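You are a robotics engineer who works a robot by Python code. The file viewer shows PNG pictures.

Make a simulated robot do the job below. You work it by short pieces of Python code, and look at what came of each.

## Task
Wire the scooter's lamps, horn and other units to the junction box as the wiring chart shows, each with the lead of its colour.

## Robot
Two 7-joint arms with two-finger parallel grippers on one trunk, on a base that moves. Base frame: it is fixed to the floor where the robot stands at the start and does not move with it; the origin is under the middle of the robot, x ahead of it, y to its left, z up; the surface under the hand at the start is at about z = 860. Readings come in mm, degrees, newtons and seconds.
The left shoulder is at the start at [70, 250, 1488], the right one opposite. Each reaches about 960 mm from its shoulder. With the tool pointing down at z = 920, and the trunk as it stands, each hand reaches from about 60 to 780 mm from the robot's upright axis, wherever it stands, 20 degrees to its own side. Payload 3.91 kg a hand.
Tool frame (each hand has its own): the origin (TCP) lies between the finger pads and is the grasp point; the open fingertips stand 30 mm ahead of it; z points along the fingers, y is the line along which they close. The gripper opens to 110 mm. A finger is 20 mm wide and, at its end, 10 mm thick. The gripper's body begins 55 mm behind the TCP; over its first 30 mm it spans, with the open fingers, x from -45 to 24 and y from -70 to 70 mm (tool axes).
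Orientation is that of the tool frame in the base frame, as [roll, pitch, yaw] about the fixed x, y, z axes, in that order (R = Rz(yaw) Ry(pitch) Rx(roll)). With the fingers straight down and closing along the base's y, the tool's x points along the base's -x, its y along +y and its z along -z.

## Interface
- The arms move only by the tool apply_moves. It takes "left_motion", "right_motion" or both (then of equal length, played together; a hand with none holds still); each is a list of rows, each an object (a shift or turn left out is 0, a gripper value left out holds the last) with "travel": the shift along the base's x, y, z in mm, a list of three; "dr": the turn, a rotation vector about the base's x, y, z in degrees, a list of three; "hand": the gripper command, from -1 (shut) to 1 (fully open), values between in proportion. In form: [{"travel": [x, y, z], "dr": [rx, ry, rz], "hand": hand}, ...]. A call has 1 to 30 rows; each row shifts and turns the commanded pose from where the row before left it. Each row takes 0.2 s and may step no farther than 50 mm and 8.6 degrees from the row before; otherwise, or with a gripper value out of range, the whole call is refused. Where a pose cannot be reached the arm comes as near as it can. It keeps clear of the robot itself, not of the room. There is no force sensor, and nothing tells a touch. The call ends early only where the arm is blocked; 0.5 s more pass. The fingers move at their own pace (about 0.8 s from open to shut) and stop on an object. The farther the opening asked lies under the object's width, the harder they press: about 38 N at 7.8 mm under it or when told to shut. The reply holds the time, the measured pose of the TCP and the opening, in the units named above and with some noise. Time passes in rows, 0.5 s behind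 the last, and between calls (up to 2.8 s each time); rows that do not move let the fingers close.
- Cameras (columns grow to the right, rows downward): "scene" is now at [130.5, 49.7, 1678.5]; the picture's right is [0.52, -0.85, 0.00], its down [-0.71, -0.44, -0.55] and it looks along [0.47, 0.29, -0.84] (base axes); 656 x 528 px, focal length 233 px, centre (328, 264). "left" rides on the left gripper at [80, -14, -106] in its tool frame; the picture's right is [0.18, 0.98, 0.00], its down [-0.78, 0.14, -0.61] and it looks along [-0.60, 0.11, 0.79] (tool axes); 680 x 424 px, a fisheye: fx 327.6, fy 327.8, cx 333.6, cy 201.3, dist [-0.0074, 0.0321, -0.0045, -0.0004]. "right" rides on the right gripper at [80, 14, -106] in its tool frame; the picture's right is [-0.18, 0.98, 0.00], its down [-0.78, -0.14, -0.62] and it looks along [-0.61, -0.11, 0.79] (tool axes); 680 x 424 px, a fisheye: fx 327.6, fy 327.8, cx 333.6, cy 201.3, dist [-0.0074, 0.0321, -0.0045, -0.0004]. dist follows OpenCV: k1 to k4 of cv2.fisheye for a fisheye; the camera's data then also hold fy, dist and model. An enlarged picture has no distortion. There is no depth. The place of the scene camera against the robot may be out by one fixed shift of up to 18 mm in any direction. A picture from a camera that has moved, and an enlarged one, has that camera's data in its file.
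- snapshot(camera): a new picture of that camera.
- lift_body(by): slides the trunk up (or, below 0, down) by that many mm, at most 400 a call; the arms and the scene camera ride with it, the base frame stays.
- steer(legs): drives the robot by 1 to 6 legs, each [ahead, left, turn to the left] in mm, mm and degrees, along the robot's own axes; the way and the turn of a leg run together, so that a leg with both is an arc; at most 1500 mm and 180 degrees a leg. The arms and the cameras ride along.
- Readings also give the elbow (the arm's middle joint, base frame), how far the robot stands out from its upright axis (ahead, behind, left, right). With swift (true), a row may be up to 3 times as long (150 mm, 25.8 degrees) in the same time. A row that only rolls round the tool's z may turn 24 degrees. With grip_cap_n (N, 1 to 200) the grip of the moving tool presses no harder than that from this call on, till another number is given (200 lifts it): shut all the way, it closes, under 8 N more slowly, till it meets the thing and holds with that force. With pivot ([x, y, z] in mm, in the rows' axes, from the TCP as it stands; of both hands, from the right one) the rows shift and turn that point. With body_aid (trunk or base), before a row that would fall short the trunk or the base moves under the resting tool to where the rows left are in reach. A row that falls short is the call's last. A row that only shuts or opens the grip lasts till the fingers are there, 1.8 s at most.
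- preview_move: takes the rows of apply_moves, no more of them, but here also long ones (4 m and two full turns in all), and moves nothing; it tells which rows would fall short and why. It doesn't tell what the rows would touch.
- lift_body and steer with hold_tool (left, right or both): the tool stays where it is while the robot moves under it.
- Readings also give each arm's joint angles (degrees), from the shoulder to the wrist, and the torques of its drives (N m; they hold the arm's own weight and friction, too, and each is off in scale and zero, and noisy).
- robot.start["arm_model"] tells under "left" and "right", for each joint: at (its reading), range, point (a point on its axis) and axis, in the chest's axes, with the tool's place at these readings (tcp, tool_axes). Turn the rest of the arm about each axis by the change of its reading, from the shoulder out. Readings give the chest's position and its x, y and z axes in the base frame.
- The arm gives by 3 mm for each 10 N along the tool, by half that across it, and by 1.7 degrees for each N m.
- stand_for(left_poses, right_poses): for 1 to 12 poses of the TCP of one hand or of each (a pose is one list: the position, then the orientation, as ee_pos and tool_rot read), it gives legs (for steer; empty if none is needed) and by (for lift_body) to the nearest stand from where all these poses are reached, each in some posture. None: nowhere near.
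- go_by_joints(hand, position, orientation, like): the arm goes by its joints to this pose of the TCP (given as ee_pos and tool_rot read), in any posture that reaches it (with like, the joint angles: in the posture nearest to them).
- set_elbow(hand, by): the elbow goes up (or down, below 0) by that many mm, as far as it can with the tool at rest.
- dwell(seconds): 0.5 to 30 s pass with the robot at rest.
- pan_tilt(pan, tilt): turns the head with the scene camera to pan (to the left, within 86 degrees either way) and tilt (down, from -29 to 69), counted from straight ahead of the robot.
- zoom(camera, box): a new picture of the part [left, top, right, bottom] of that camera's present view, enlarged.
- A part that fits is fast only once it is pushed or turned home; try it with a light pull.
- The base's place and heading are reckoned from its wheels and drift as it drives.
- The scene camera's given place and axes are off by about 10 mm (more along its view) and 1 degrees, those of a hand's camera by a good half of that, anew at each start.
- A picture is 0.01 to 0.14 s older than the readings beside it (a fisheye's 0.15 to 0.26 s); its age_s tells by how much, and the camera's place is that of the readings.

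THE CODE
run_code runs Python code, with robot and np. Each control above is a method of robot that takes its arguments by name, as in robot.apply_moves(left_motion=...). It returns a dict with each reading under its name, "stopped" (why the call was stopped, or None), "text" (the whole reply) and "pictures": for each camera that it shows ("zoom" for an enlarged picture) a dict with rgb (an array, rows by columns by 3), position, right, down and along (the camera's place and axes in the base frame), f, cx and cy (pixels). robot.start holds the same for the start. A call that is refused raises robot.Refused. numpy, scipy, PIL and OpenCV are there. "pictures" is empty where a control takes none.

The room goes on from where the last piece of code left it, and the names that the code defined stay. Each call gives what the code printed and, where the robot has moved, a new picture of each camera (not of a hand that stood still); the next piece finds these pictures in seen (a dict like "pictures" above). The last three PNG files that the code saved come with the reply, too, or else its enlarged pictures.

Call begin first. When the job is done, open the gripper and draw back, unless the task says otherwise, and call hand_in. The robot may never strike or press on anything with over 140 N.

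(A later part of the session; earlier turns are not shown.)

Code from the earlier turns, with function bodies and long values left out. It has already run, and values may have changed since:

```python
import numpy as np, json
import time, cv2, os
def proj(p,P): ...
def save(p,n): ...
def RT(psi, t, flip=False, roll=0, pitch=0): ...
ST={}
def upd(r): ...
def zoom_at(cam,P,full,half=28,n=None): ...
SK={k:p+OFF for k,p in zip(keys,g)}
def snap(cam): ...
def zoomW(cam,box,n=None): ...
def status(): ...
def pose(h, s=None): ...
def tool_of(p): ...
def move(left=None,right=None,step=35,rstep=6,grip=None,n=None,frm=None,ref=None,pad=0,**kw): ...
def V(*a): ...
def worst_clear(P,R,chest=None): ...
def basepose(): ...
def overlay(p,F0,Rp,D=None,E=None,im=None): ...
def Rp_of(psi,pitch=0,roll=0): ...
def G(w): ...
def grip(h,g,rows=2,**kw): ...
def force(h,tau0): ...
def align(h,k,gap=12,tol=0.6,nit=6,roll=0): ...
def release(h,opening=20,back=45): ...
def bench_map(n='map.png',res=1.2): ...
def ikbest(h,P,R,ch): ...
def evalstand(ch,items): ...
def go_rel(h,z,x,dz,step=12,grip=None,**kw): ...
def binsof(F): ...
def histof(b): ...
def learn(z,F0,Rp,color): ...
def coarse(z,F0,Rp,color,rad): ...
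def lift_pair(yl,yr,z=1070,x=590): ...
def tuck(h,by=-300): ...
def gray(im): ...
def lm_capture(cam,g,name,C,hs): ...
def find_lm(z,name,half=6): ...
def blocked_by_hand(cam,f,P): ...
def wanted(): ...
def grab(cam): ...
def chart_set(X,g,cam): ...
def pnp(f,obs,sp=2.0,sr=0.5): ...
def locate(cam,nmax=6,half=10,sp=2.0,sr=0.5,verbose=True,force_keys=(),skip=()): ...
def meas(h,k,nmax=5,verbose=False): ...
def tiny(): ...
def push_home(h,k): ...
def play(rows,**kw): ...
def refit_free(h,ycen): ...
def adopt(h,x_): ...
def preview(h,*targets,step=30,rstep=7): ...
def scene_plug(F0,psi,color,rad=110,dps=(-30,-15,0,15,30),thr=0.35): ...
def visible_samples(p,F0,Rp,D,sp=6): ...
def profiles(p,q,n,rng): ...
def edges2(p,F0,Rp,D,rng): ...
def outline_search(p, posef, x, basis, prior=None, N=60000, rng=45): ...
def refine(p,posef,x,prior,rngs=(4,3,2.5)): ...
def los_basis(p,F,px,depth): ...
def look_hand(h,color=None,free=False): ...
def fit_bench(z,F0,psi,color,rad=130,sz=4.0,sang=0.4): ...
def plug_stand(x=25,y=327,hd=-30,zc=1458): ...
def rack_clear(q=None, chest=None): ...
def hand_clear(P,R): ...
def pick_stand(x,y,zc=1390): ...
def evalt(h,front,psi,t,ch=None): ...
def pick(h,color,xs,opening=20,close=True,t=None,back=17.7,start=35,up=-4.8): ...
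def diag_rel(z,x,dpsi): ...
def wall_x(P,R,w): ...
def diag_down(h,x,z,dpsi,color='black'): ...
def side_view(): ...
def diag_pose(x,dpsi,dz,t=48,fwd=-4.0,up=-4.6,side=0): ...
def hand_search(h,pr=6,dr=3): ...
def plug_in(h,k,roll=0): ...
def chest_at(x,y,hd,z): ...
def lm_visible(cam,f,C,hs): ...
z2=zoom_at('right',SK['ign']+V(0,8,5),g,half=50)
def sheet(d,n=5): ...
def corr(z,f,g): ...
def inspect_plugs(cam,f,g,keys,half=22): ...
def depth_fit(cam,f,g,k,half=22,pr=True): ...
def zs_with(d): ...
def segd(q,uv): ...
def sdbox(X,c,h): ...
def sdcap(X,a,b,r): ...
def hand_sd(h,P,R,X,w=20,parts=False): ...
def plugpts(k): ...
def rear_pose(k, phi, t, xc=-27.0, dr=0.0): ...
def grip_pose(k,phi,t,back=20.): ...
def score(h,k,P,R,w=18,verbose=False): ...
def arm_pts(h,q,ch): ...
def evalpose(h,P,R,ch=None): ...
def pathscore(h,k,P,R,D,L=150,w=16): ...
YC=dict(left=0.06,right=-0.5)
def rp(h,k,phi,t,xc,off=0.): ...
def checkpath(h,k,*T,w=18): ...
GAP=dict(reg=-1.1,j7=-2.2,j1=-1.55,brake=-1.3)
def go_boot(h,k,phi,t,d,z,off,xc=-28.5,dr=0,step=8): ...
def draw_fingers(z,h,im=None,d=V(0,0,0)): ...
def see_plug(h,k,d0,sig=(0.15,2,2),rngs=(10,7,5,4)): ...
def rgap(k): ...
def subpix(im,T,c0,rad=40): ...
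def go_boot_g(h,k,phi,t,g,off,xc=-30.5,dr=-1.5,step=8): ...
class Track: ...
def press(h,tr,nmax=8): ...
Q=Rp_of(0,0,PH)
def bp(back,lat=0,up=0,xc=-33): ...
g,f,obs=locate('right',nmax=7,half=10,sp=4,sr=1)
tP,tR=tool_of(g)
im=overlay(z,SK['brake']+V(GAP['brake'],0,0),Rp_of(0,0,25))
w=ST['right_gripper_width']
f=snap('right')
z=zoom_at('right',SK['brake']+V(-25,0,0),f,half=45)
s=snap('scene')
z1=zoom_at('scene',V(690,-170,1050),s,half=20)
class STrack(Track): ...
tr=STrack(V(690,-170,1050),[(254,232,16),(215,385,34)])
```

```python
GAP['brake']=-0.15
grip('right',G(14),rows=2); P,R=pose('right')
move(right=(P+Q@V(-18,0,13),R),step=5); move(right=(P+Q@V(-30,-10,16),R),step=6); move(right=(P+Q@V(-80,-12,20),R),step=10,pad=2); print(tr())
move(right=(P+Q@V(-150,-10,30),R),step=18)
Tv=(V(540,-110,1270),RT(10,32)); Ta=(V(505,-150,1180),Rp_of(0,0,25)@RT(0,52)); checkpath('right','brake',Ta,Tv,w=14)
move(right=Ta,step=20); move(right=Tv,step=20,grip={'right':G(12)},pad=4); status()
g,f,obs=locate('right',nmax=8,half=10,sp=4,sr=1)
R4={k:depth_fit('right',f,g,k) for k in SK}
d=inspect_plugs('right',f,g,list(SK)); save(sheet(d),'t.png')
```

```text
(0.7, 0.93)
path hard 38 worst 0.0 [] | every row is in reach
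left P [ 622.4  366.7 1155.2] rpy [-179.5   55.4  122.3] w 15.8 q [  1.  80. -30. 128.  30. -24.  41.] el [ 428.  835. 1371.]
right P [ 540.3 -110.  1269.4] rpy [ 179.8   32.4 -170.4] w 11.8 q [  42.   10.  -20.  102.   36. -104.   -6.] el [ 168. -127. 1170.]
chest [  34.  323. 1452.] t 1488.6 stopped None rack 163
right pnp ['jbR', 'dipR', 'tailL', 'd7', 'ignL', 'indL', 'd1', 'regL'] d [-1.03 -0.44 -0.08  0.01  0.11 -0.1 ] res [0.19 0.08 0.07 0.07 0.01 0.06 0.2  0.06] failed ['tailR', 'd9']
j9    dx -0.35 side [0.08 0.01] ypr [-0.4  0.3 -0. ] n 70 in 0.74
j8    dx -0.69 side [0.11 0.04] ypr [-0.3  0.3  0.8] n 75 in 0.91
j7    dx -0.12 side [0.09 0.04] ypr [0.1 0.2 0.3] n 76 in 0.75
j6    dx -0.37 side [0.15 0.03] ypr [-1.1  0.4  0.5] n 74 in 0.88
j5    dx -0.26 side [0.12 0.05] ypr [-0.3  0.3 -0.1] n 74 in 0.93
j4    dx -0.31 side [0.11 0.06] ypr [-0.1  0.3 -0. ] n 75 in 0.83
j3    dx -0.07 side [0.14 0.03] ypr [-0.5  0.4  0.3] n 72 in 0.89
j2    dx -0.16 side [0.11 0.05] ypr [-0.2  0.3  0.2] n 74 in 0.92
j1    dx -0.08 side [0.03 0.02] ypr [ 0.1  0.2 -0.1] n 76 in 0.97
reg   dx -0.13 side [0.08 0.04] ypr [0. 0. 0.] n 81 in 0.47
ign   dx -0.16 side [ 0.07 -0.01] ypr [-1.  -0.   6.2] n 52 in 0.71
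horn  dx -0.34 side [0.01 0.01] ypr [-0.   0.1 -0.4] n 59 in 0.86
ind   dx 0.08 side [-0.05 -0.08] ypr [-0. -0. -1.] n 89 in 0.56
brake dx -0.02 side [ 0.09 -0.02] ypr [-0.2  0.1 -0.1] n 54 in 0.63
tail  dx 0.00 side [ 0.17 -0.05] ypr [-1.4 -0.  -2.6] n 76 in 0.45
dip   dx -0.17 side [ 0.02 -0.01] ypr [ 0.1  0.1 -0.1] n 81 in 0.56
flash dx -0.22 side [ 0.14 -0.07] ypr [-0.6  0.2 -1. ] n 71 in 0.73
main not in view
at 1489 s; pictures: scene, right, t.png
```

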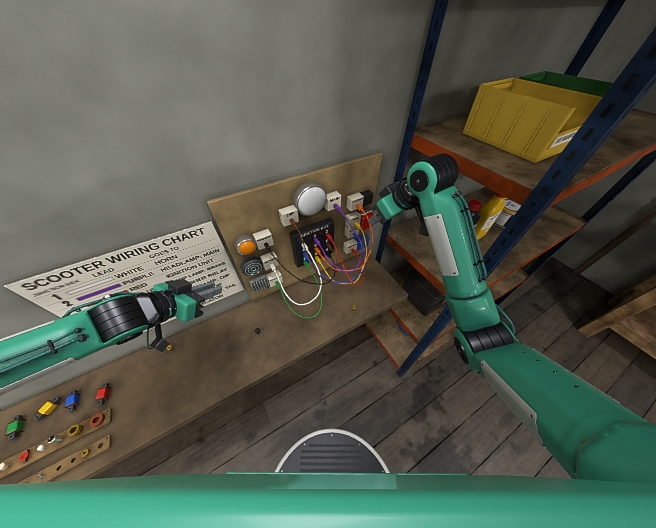

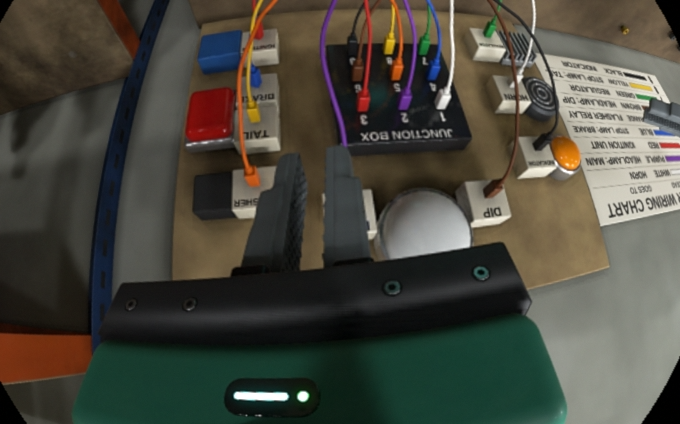

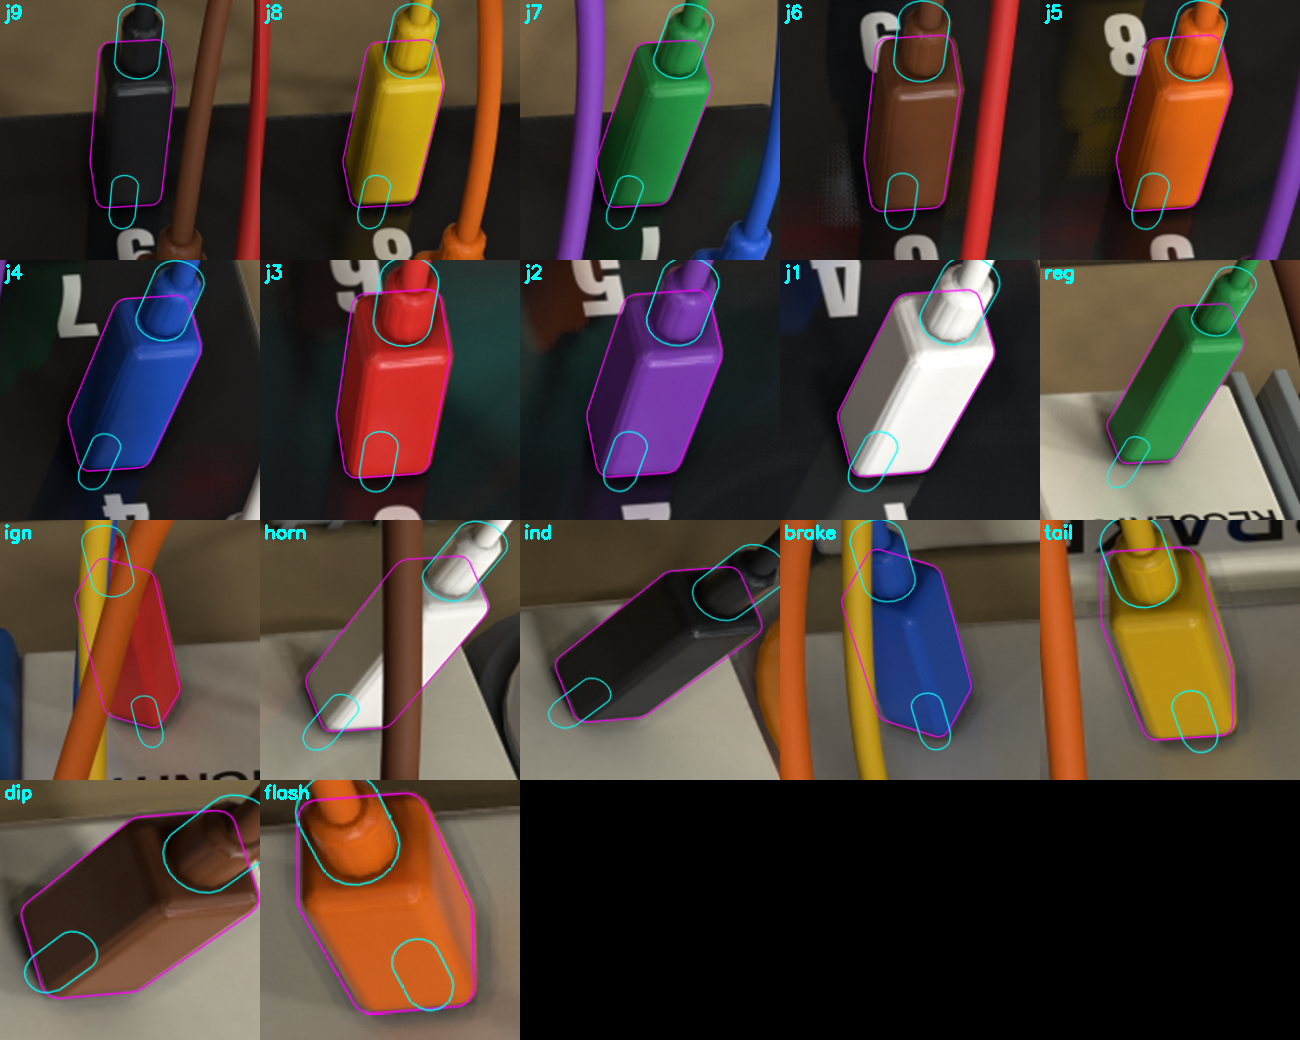

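```python
move(right=(V(540,30,1280),RT(0,40)),step=25,pad=3)
g,f,obs=locate('right',nmax=8,half=10,sp=4,sr=1)
for k in ('main','flash','tail','ign','brake','j8'): depth_fit('right',f,g,k)
d=inspect_plugs('right',f,g,['main','ign'])
P,R=pose('left'); move(left=(V(560,420,1170),RT(-25,52)),step=25)
p,h0=basepose(); upd(robot.steer(legs=[[-130,0,0]])); 
upd(robot.apply_moves(left_motion=[{'hand':1},{},{}],right_motion=[{'hand':1},{},{}]))
P,R=pose('right'); move(right=(P+V(-40,-90,-10),R),step=25,pad=3); status(); print(basepose())
s=snap('scene'); z1=zoom_at('scene',V(660,0,1060),s,half=52); save(z1['rgb'],'a.png')
z2=zoom_at('scene',V(600,280,870),s,half=130); save(z2['rgb'],'b.png')
if d: save(sheet(d,2),'c.png')
```

```text
right pnp ['dipR', 'mainR', 'd2', 'indL', 'tailL', 'hornR', 'ignL', 'flashL'] d [-1.34  0.91 -1.12  0.08 -0.11 -0.11] res [0.07 0.07 0.25 0.12 0.11 0.01 0.03 0.11] failed ['d7', 'd9']
main  dx 0.02 side [ 0.01 -0.02] ypr [-0.  0. -0.] n 71 in 0.82
flash dx -0.08 side [ 0.04 -0.08] ypr [-0.2  0.1  1. ] n 83 in 0.55
tail  dx 0.14 side [ 0.08 -0.08] ypr [-0.   0.1 -0. ] n 70 in 0.36
ign   dx 0.03 side [ 0.07 -0.05] ypr [-0.  0.  0.] n 88 in 0.50
brake dx 0.00 side [ 0.   -0.01] ypr [-0.  0.  0.] n 86 in 0.17
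j8    dx -0.68 side [ 0.08 -0.02] ypr [-0.7  0.1 -1. ] n 86 in 0.94
Traceback (most recent call last):
  File "code212", line 5, in <module>
    P,R=pose('left'); move(left=(V(560,420,1170),RT(-25,52)),step=25)
                      ~~~~^^^^^^^^^^^^^^^^^^^^^^^^^^^^^^^^^^^^^^^^^^^
  File "code31", line 33, in move
    return play(rows,**kw)
  File "code70", line 16, in play
    if short: raise RuntimeError('SHORT '+' | '.join(short))
              ^^^^^^^^^^^^^^^^^^^^^^^^^^^^^^^^^^^^^^^^^^^^^^
RuntimeError: SHORT left hand out of reach, approached as far as the arm can: row 6 (row 6: joint 4 at its end (1 is at the shoulder); short by 8.0 mm and 3.0 degrees)
at 1493 s; pictures: scene, right, left, 3956_zoom.png, 3957_zoom.png, 3958_zoom.png
```

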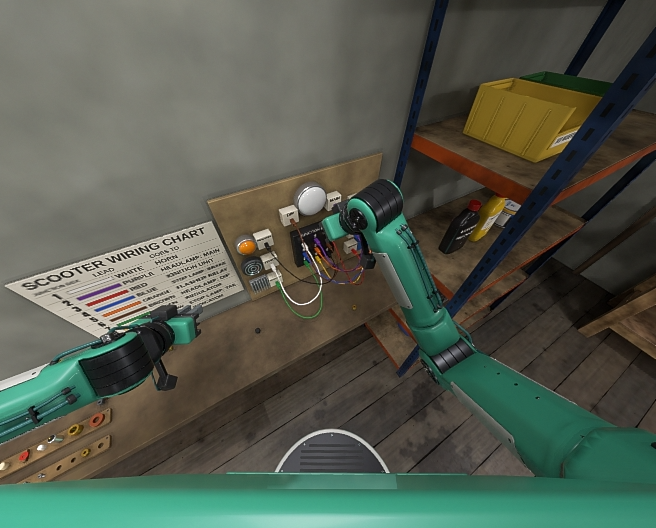

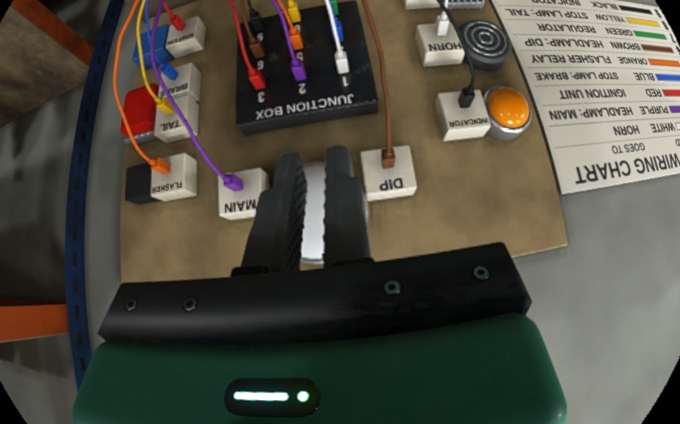

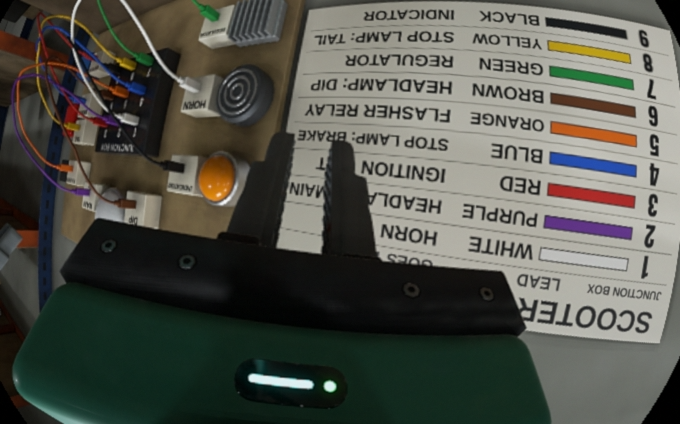

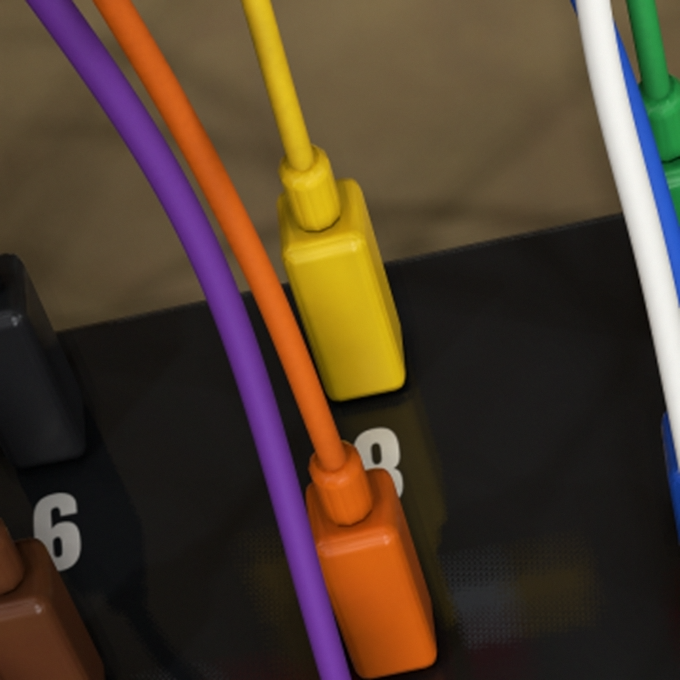

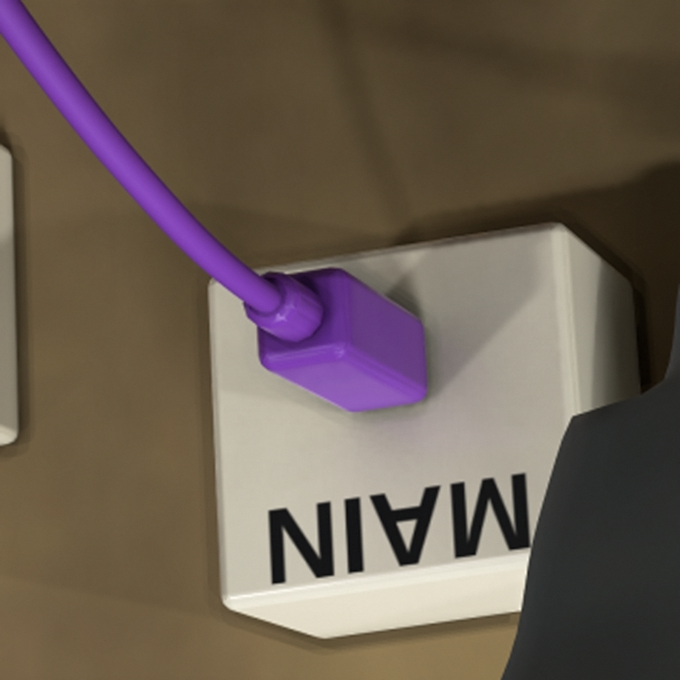

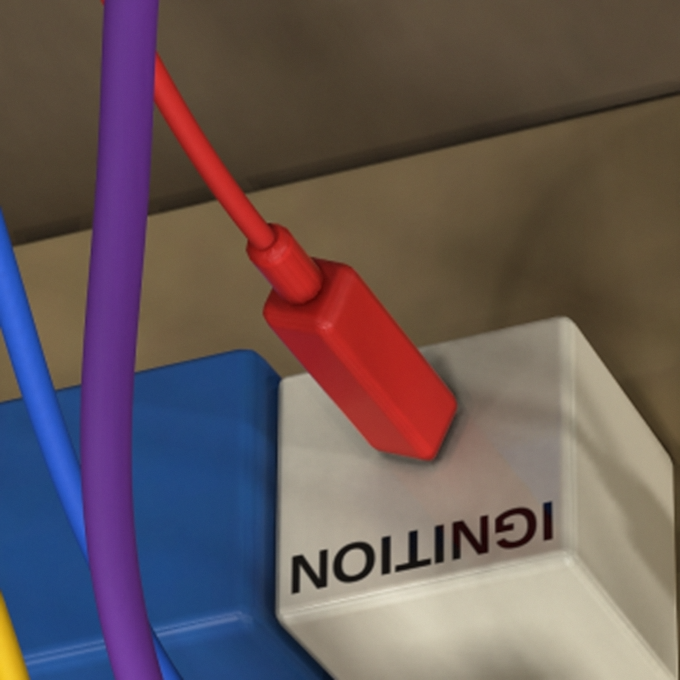

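```python
r=upd(robot.steer(legs=[[-130,0,0]])); print(r['stopped'])
upd(robot.apply_moves(left_motion=[{'hand':1},{},{}],right_motion=[{'hand':1},{},{}]))
P,R=pose('right'); T=(P+V(-30,-150,-20),R); print(preview('right',T)[:200],worst_clear(*T)); move(right=T,step=25,pad=3); status(); print(basepose())
s=snap('scene'); z1=zoom_at('scene',V(660,0,1060),s,half=52); save(z1['rgb'],'a.png')
L=[]
for C in (V(613,298,870),V(520,-57,870),V(700,577,870)):
    z=zoom_at('scene',C,s,half=14); L.append(cv2.resize(z['rgb'],(330,266)) if z is not None else np.zeros((266,330,3),np.uint8))
save(np.hstack(L),'b.png')
u,v=proj(s,V(753,505,1090))[0]; z=zoomW('scene',[max(u-125,0),v-75,u+125,v+75]); save(z['rgb'],'c.png')
```

```text
stopped in leg 1: the robot was blocked (the scanner: something stands in the base's way); the commanded pose is now the measured one
every row is in reach 171.97235804613845
left P [ 465.   473.9 1168.2] rpy [-179.6   51.8  152.3] w 110.1 q [-19.  76. -15. 144.   3. -60.  77.] el [ 299.  906. 1348.]
right P [ 405.2  -62.3 1260.8] rpy [-179.9   39.8 -179.6] w 109.5 q [ 35.  13. -18. 111.  31. -98.   2.] el [  25.  -62. 1142.]
chest [ -71.  382. 1451.] t 1501.8 stopped None rack 235
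(array([-73.03, 381.79]), np.float64(-30.132178897656786))
at 1502 s; pictures: scene, right, left, a.png, b.png, c.png
```

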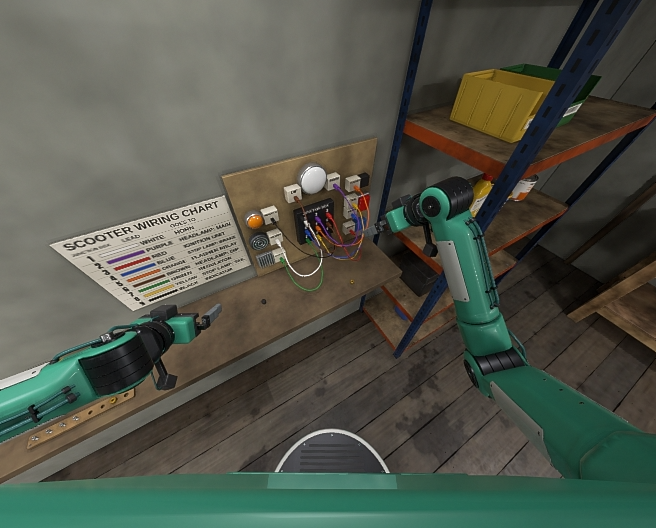

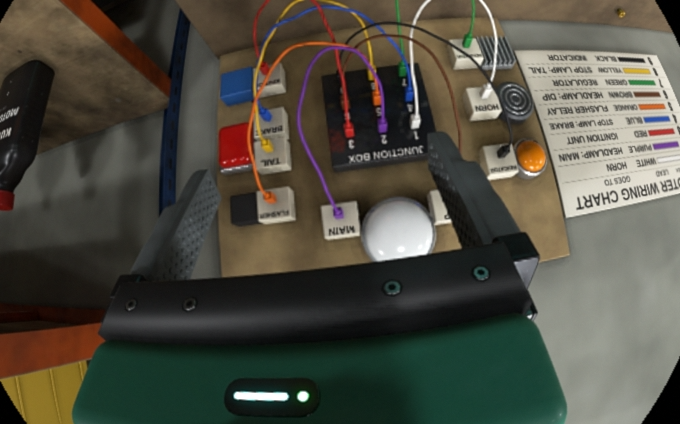

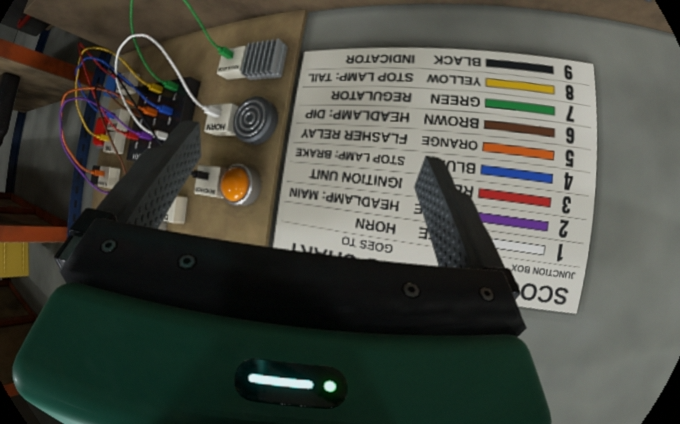

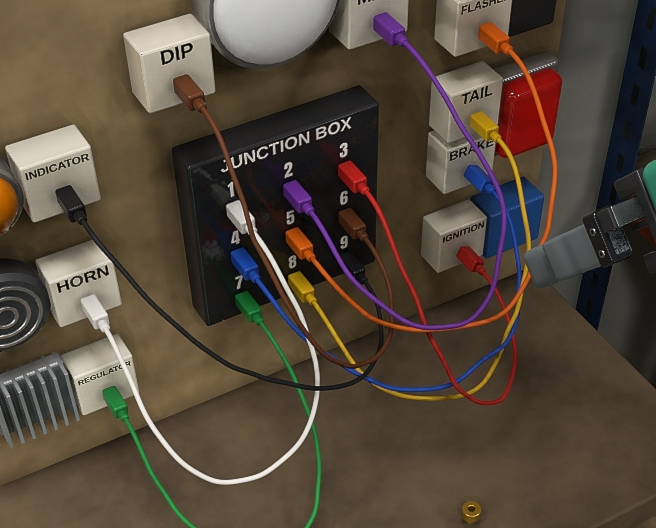

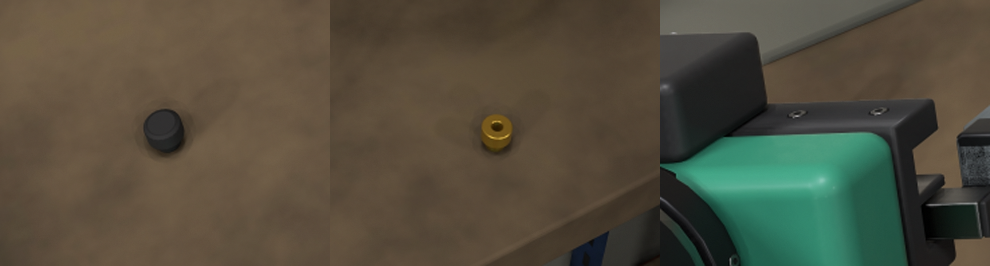

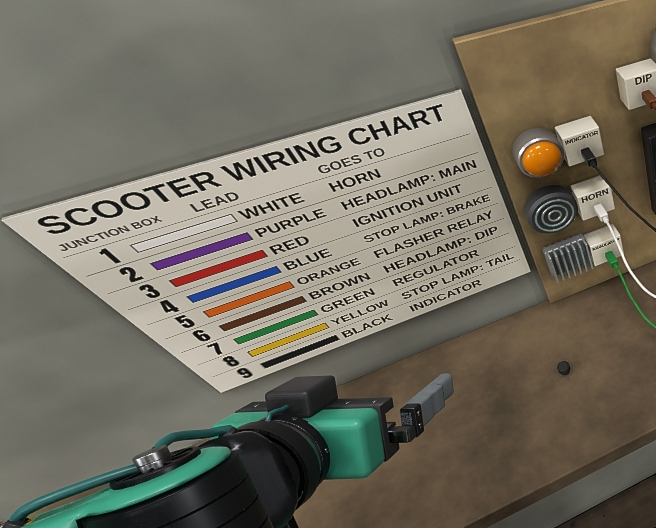

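```python
r=upd(robot.steer(legs=[[45,0,0]])); print(r['stopped'],basepose())
s=snap('scene'); al=s['along']; p,h0=basepose(); pan0=np.degrees(np.arctan2(al[1],al[0]))-h0; tilt0=np.degrees(np.arcsin(-al[2])); print(pan0,tilt0)
ims=[]
for pan in (85,-85):
    upd(robot.pan_tilt(pan=pan,tilt=68)); upd(robot.dwell(seconds=0.5)); ims.append(snap('scene')['rgb'])
upd(robot.pan_tilt(pan=float(np.clip(pan0,-85,85)),tilt=float(np.clip(tilt0,-28,68)))); upd(robot.dwell(seconds=0.5))
save(np.hstack(ims),'t.png'); status()
```

```text
None (array([-34.38, 364.29]), np.float64(-29.832178897656785))
-0.28532232655004464 49.79394845637914
left P [ 502.2  449.8 1168.4] rpy [-179.6   51.8  152.3] w 110.1 q [-19.  76. -15. 144.   3. -60.  77.] el [ 336.  881. 1348.]
right P [ 444.4  -84.8 1260.3] rpy [-179.9   39.8 -179.7] w 109.5 q [ 35.  13. -18. 111.  31. -98.   2.] el [  61.  -85. 1142.]
chest [ -31.  359. 1451.] t 1511.9 stopped None rack 206
at 1512 s; pictures: scene, right, left, t.png
```

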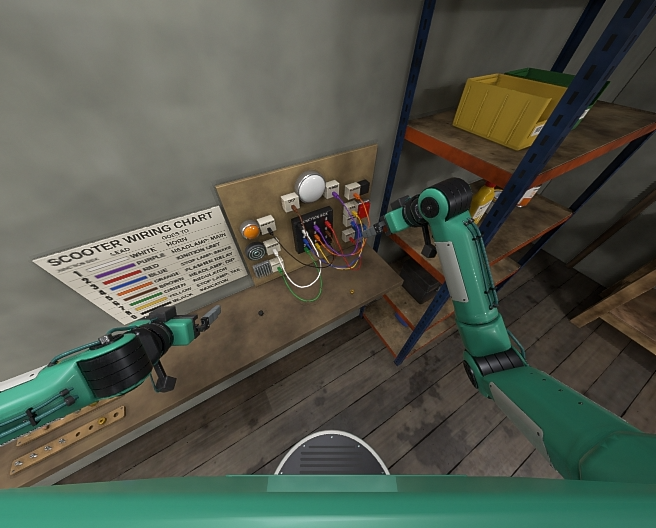

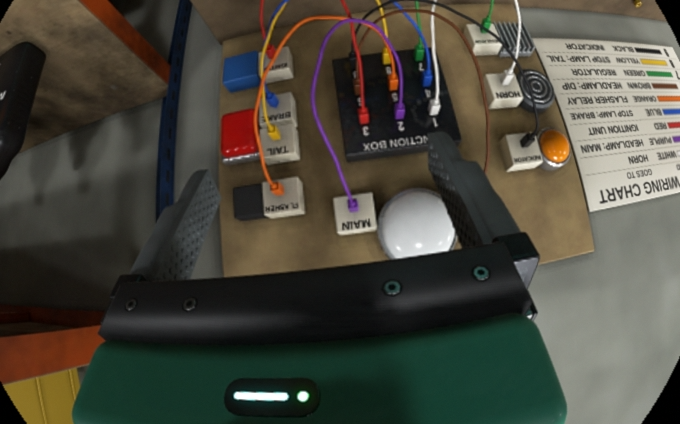

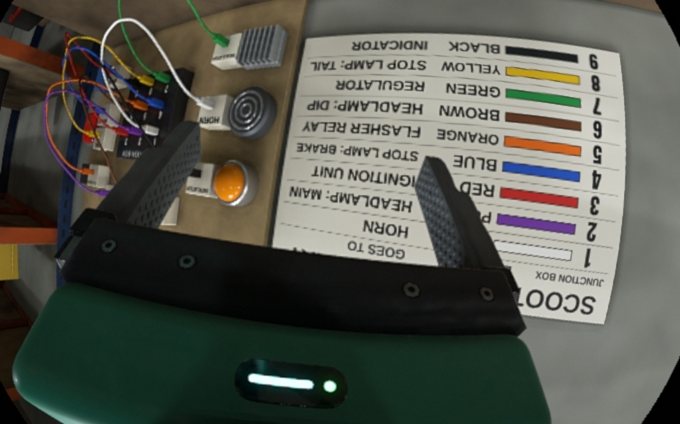

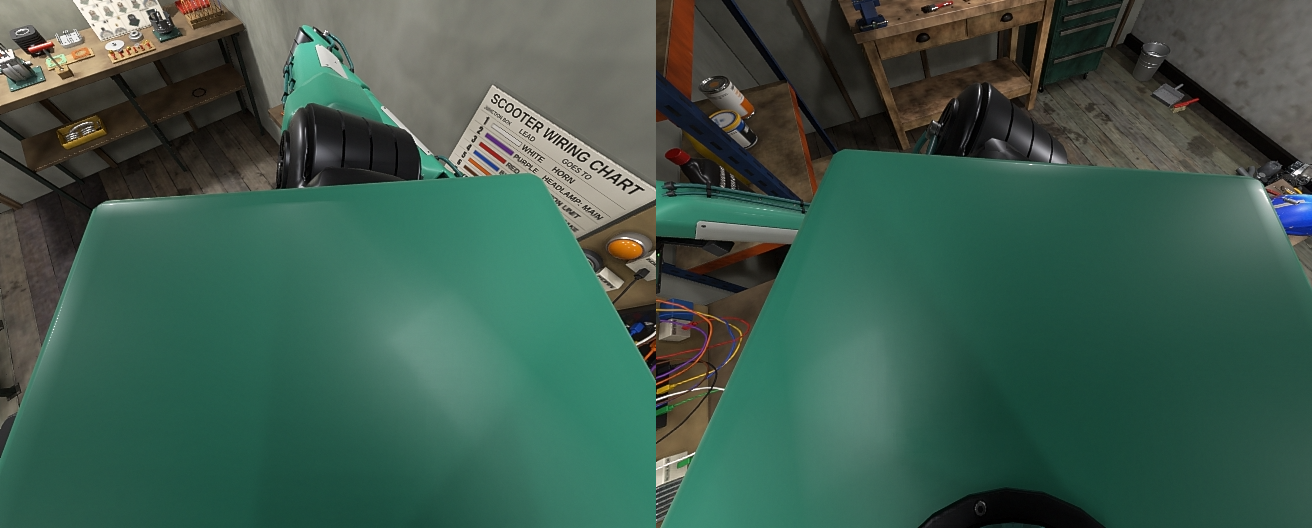

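Request:
hand_in()

```text
Handed in.
```

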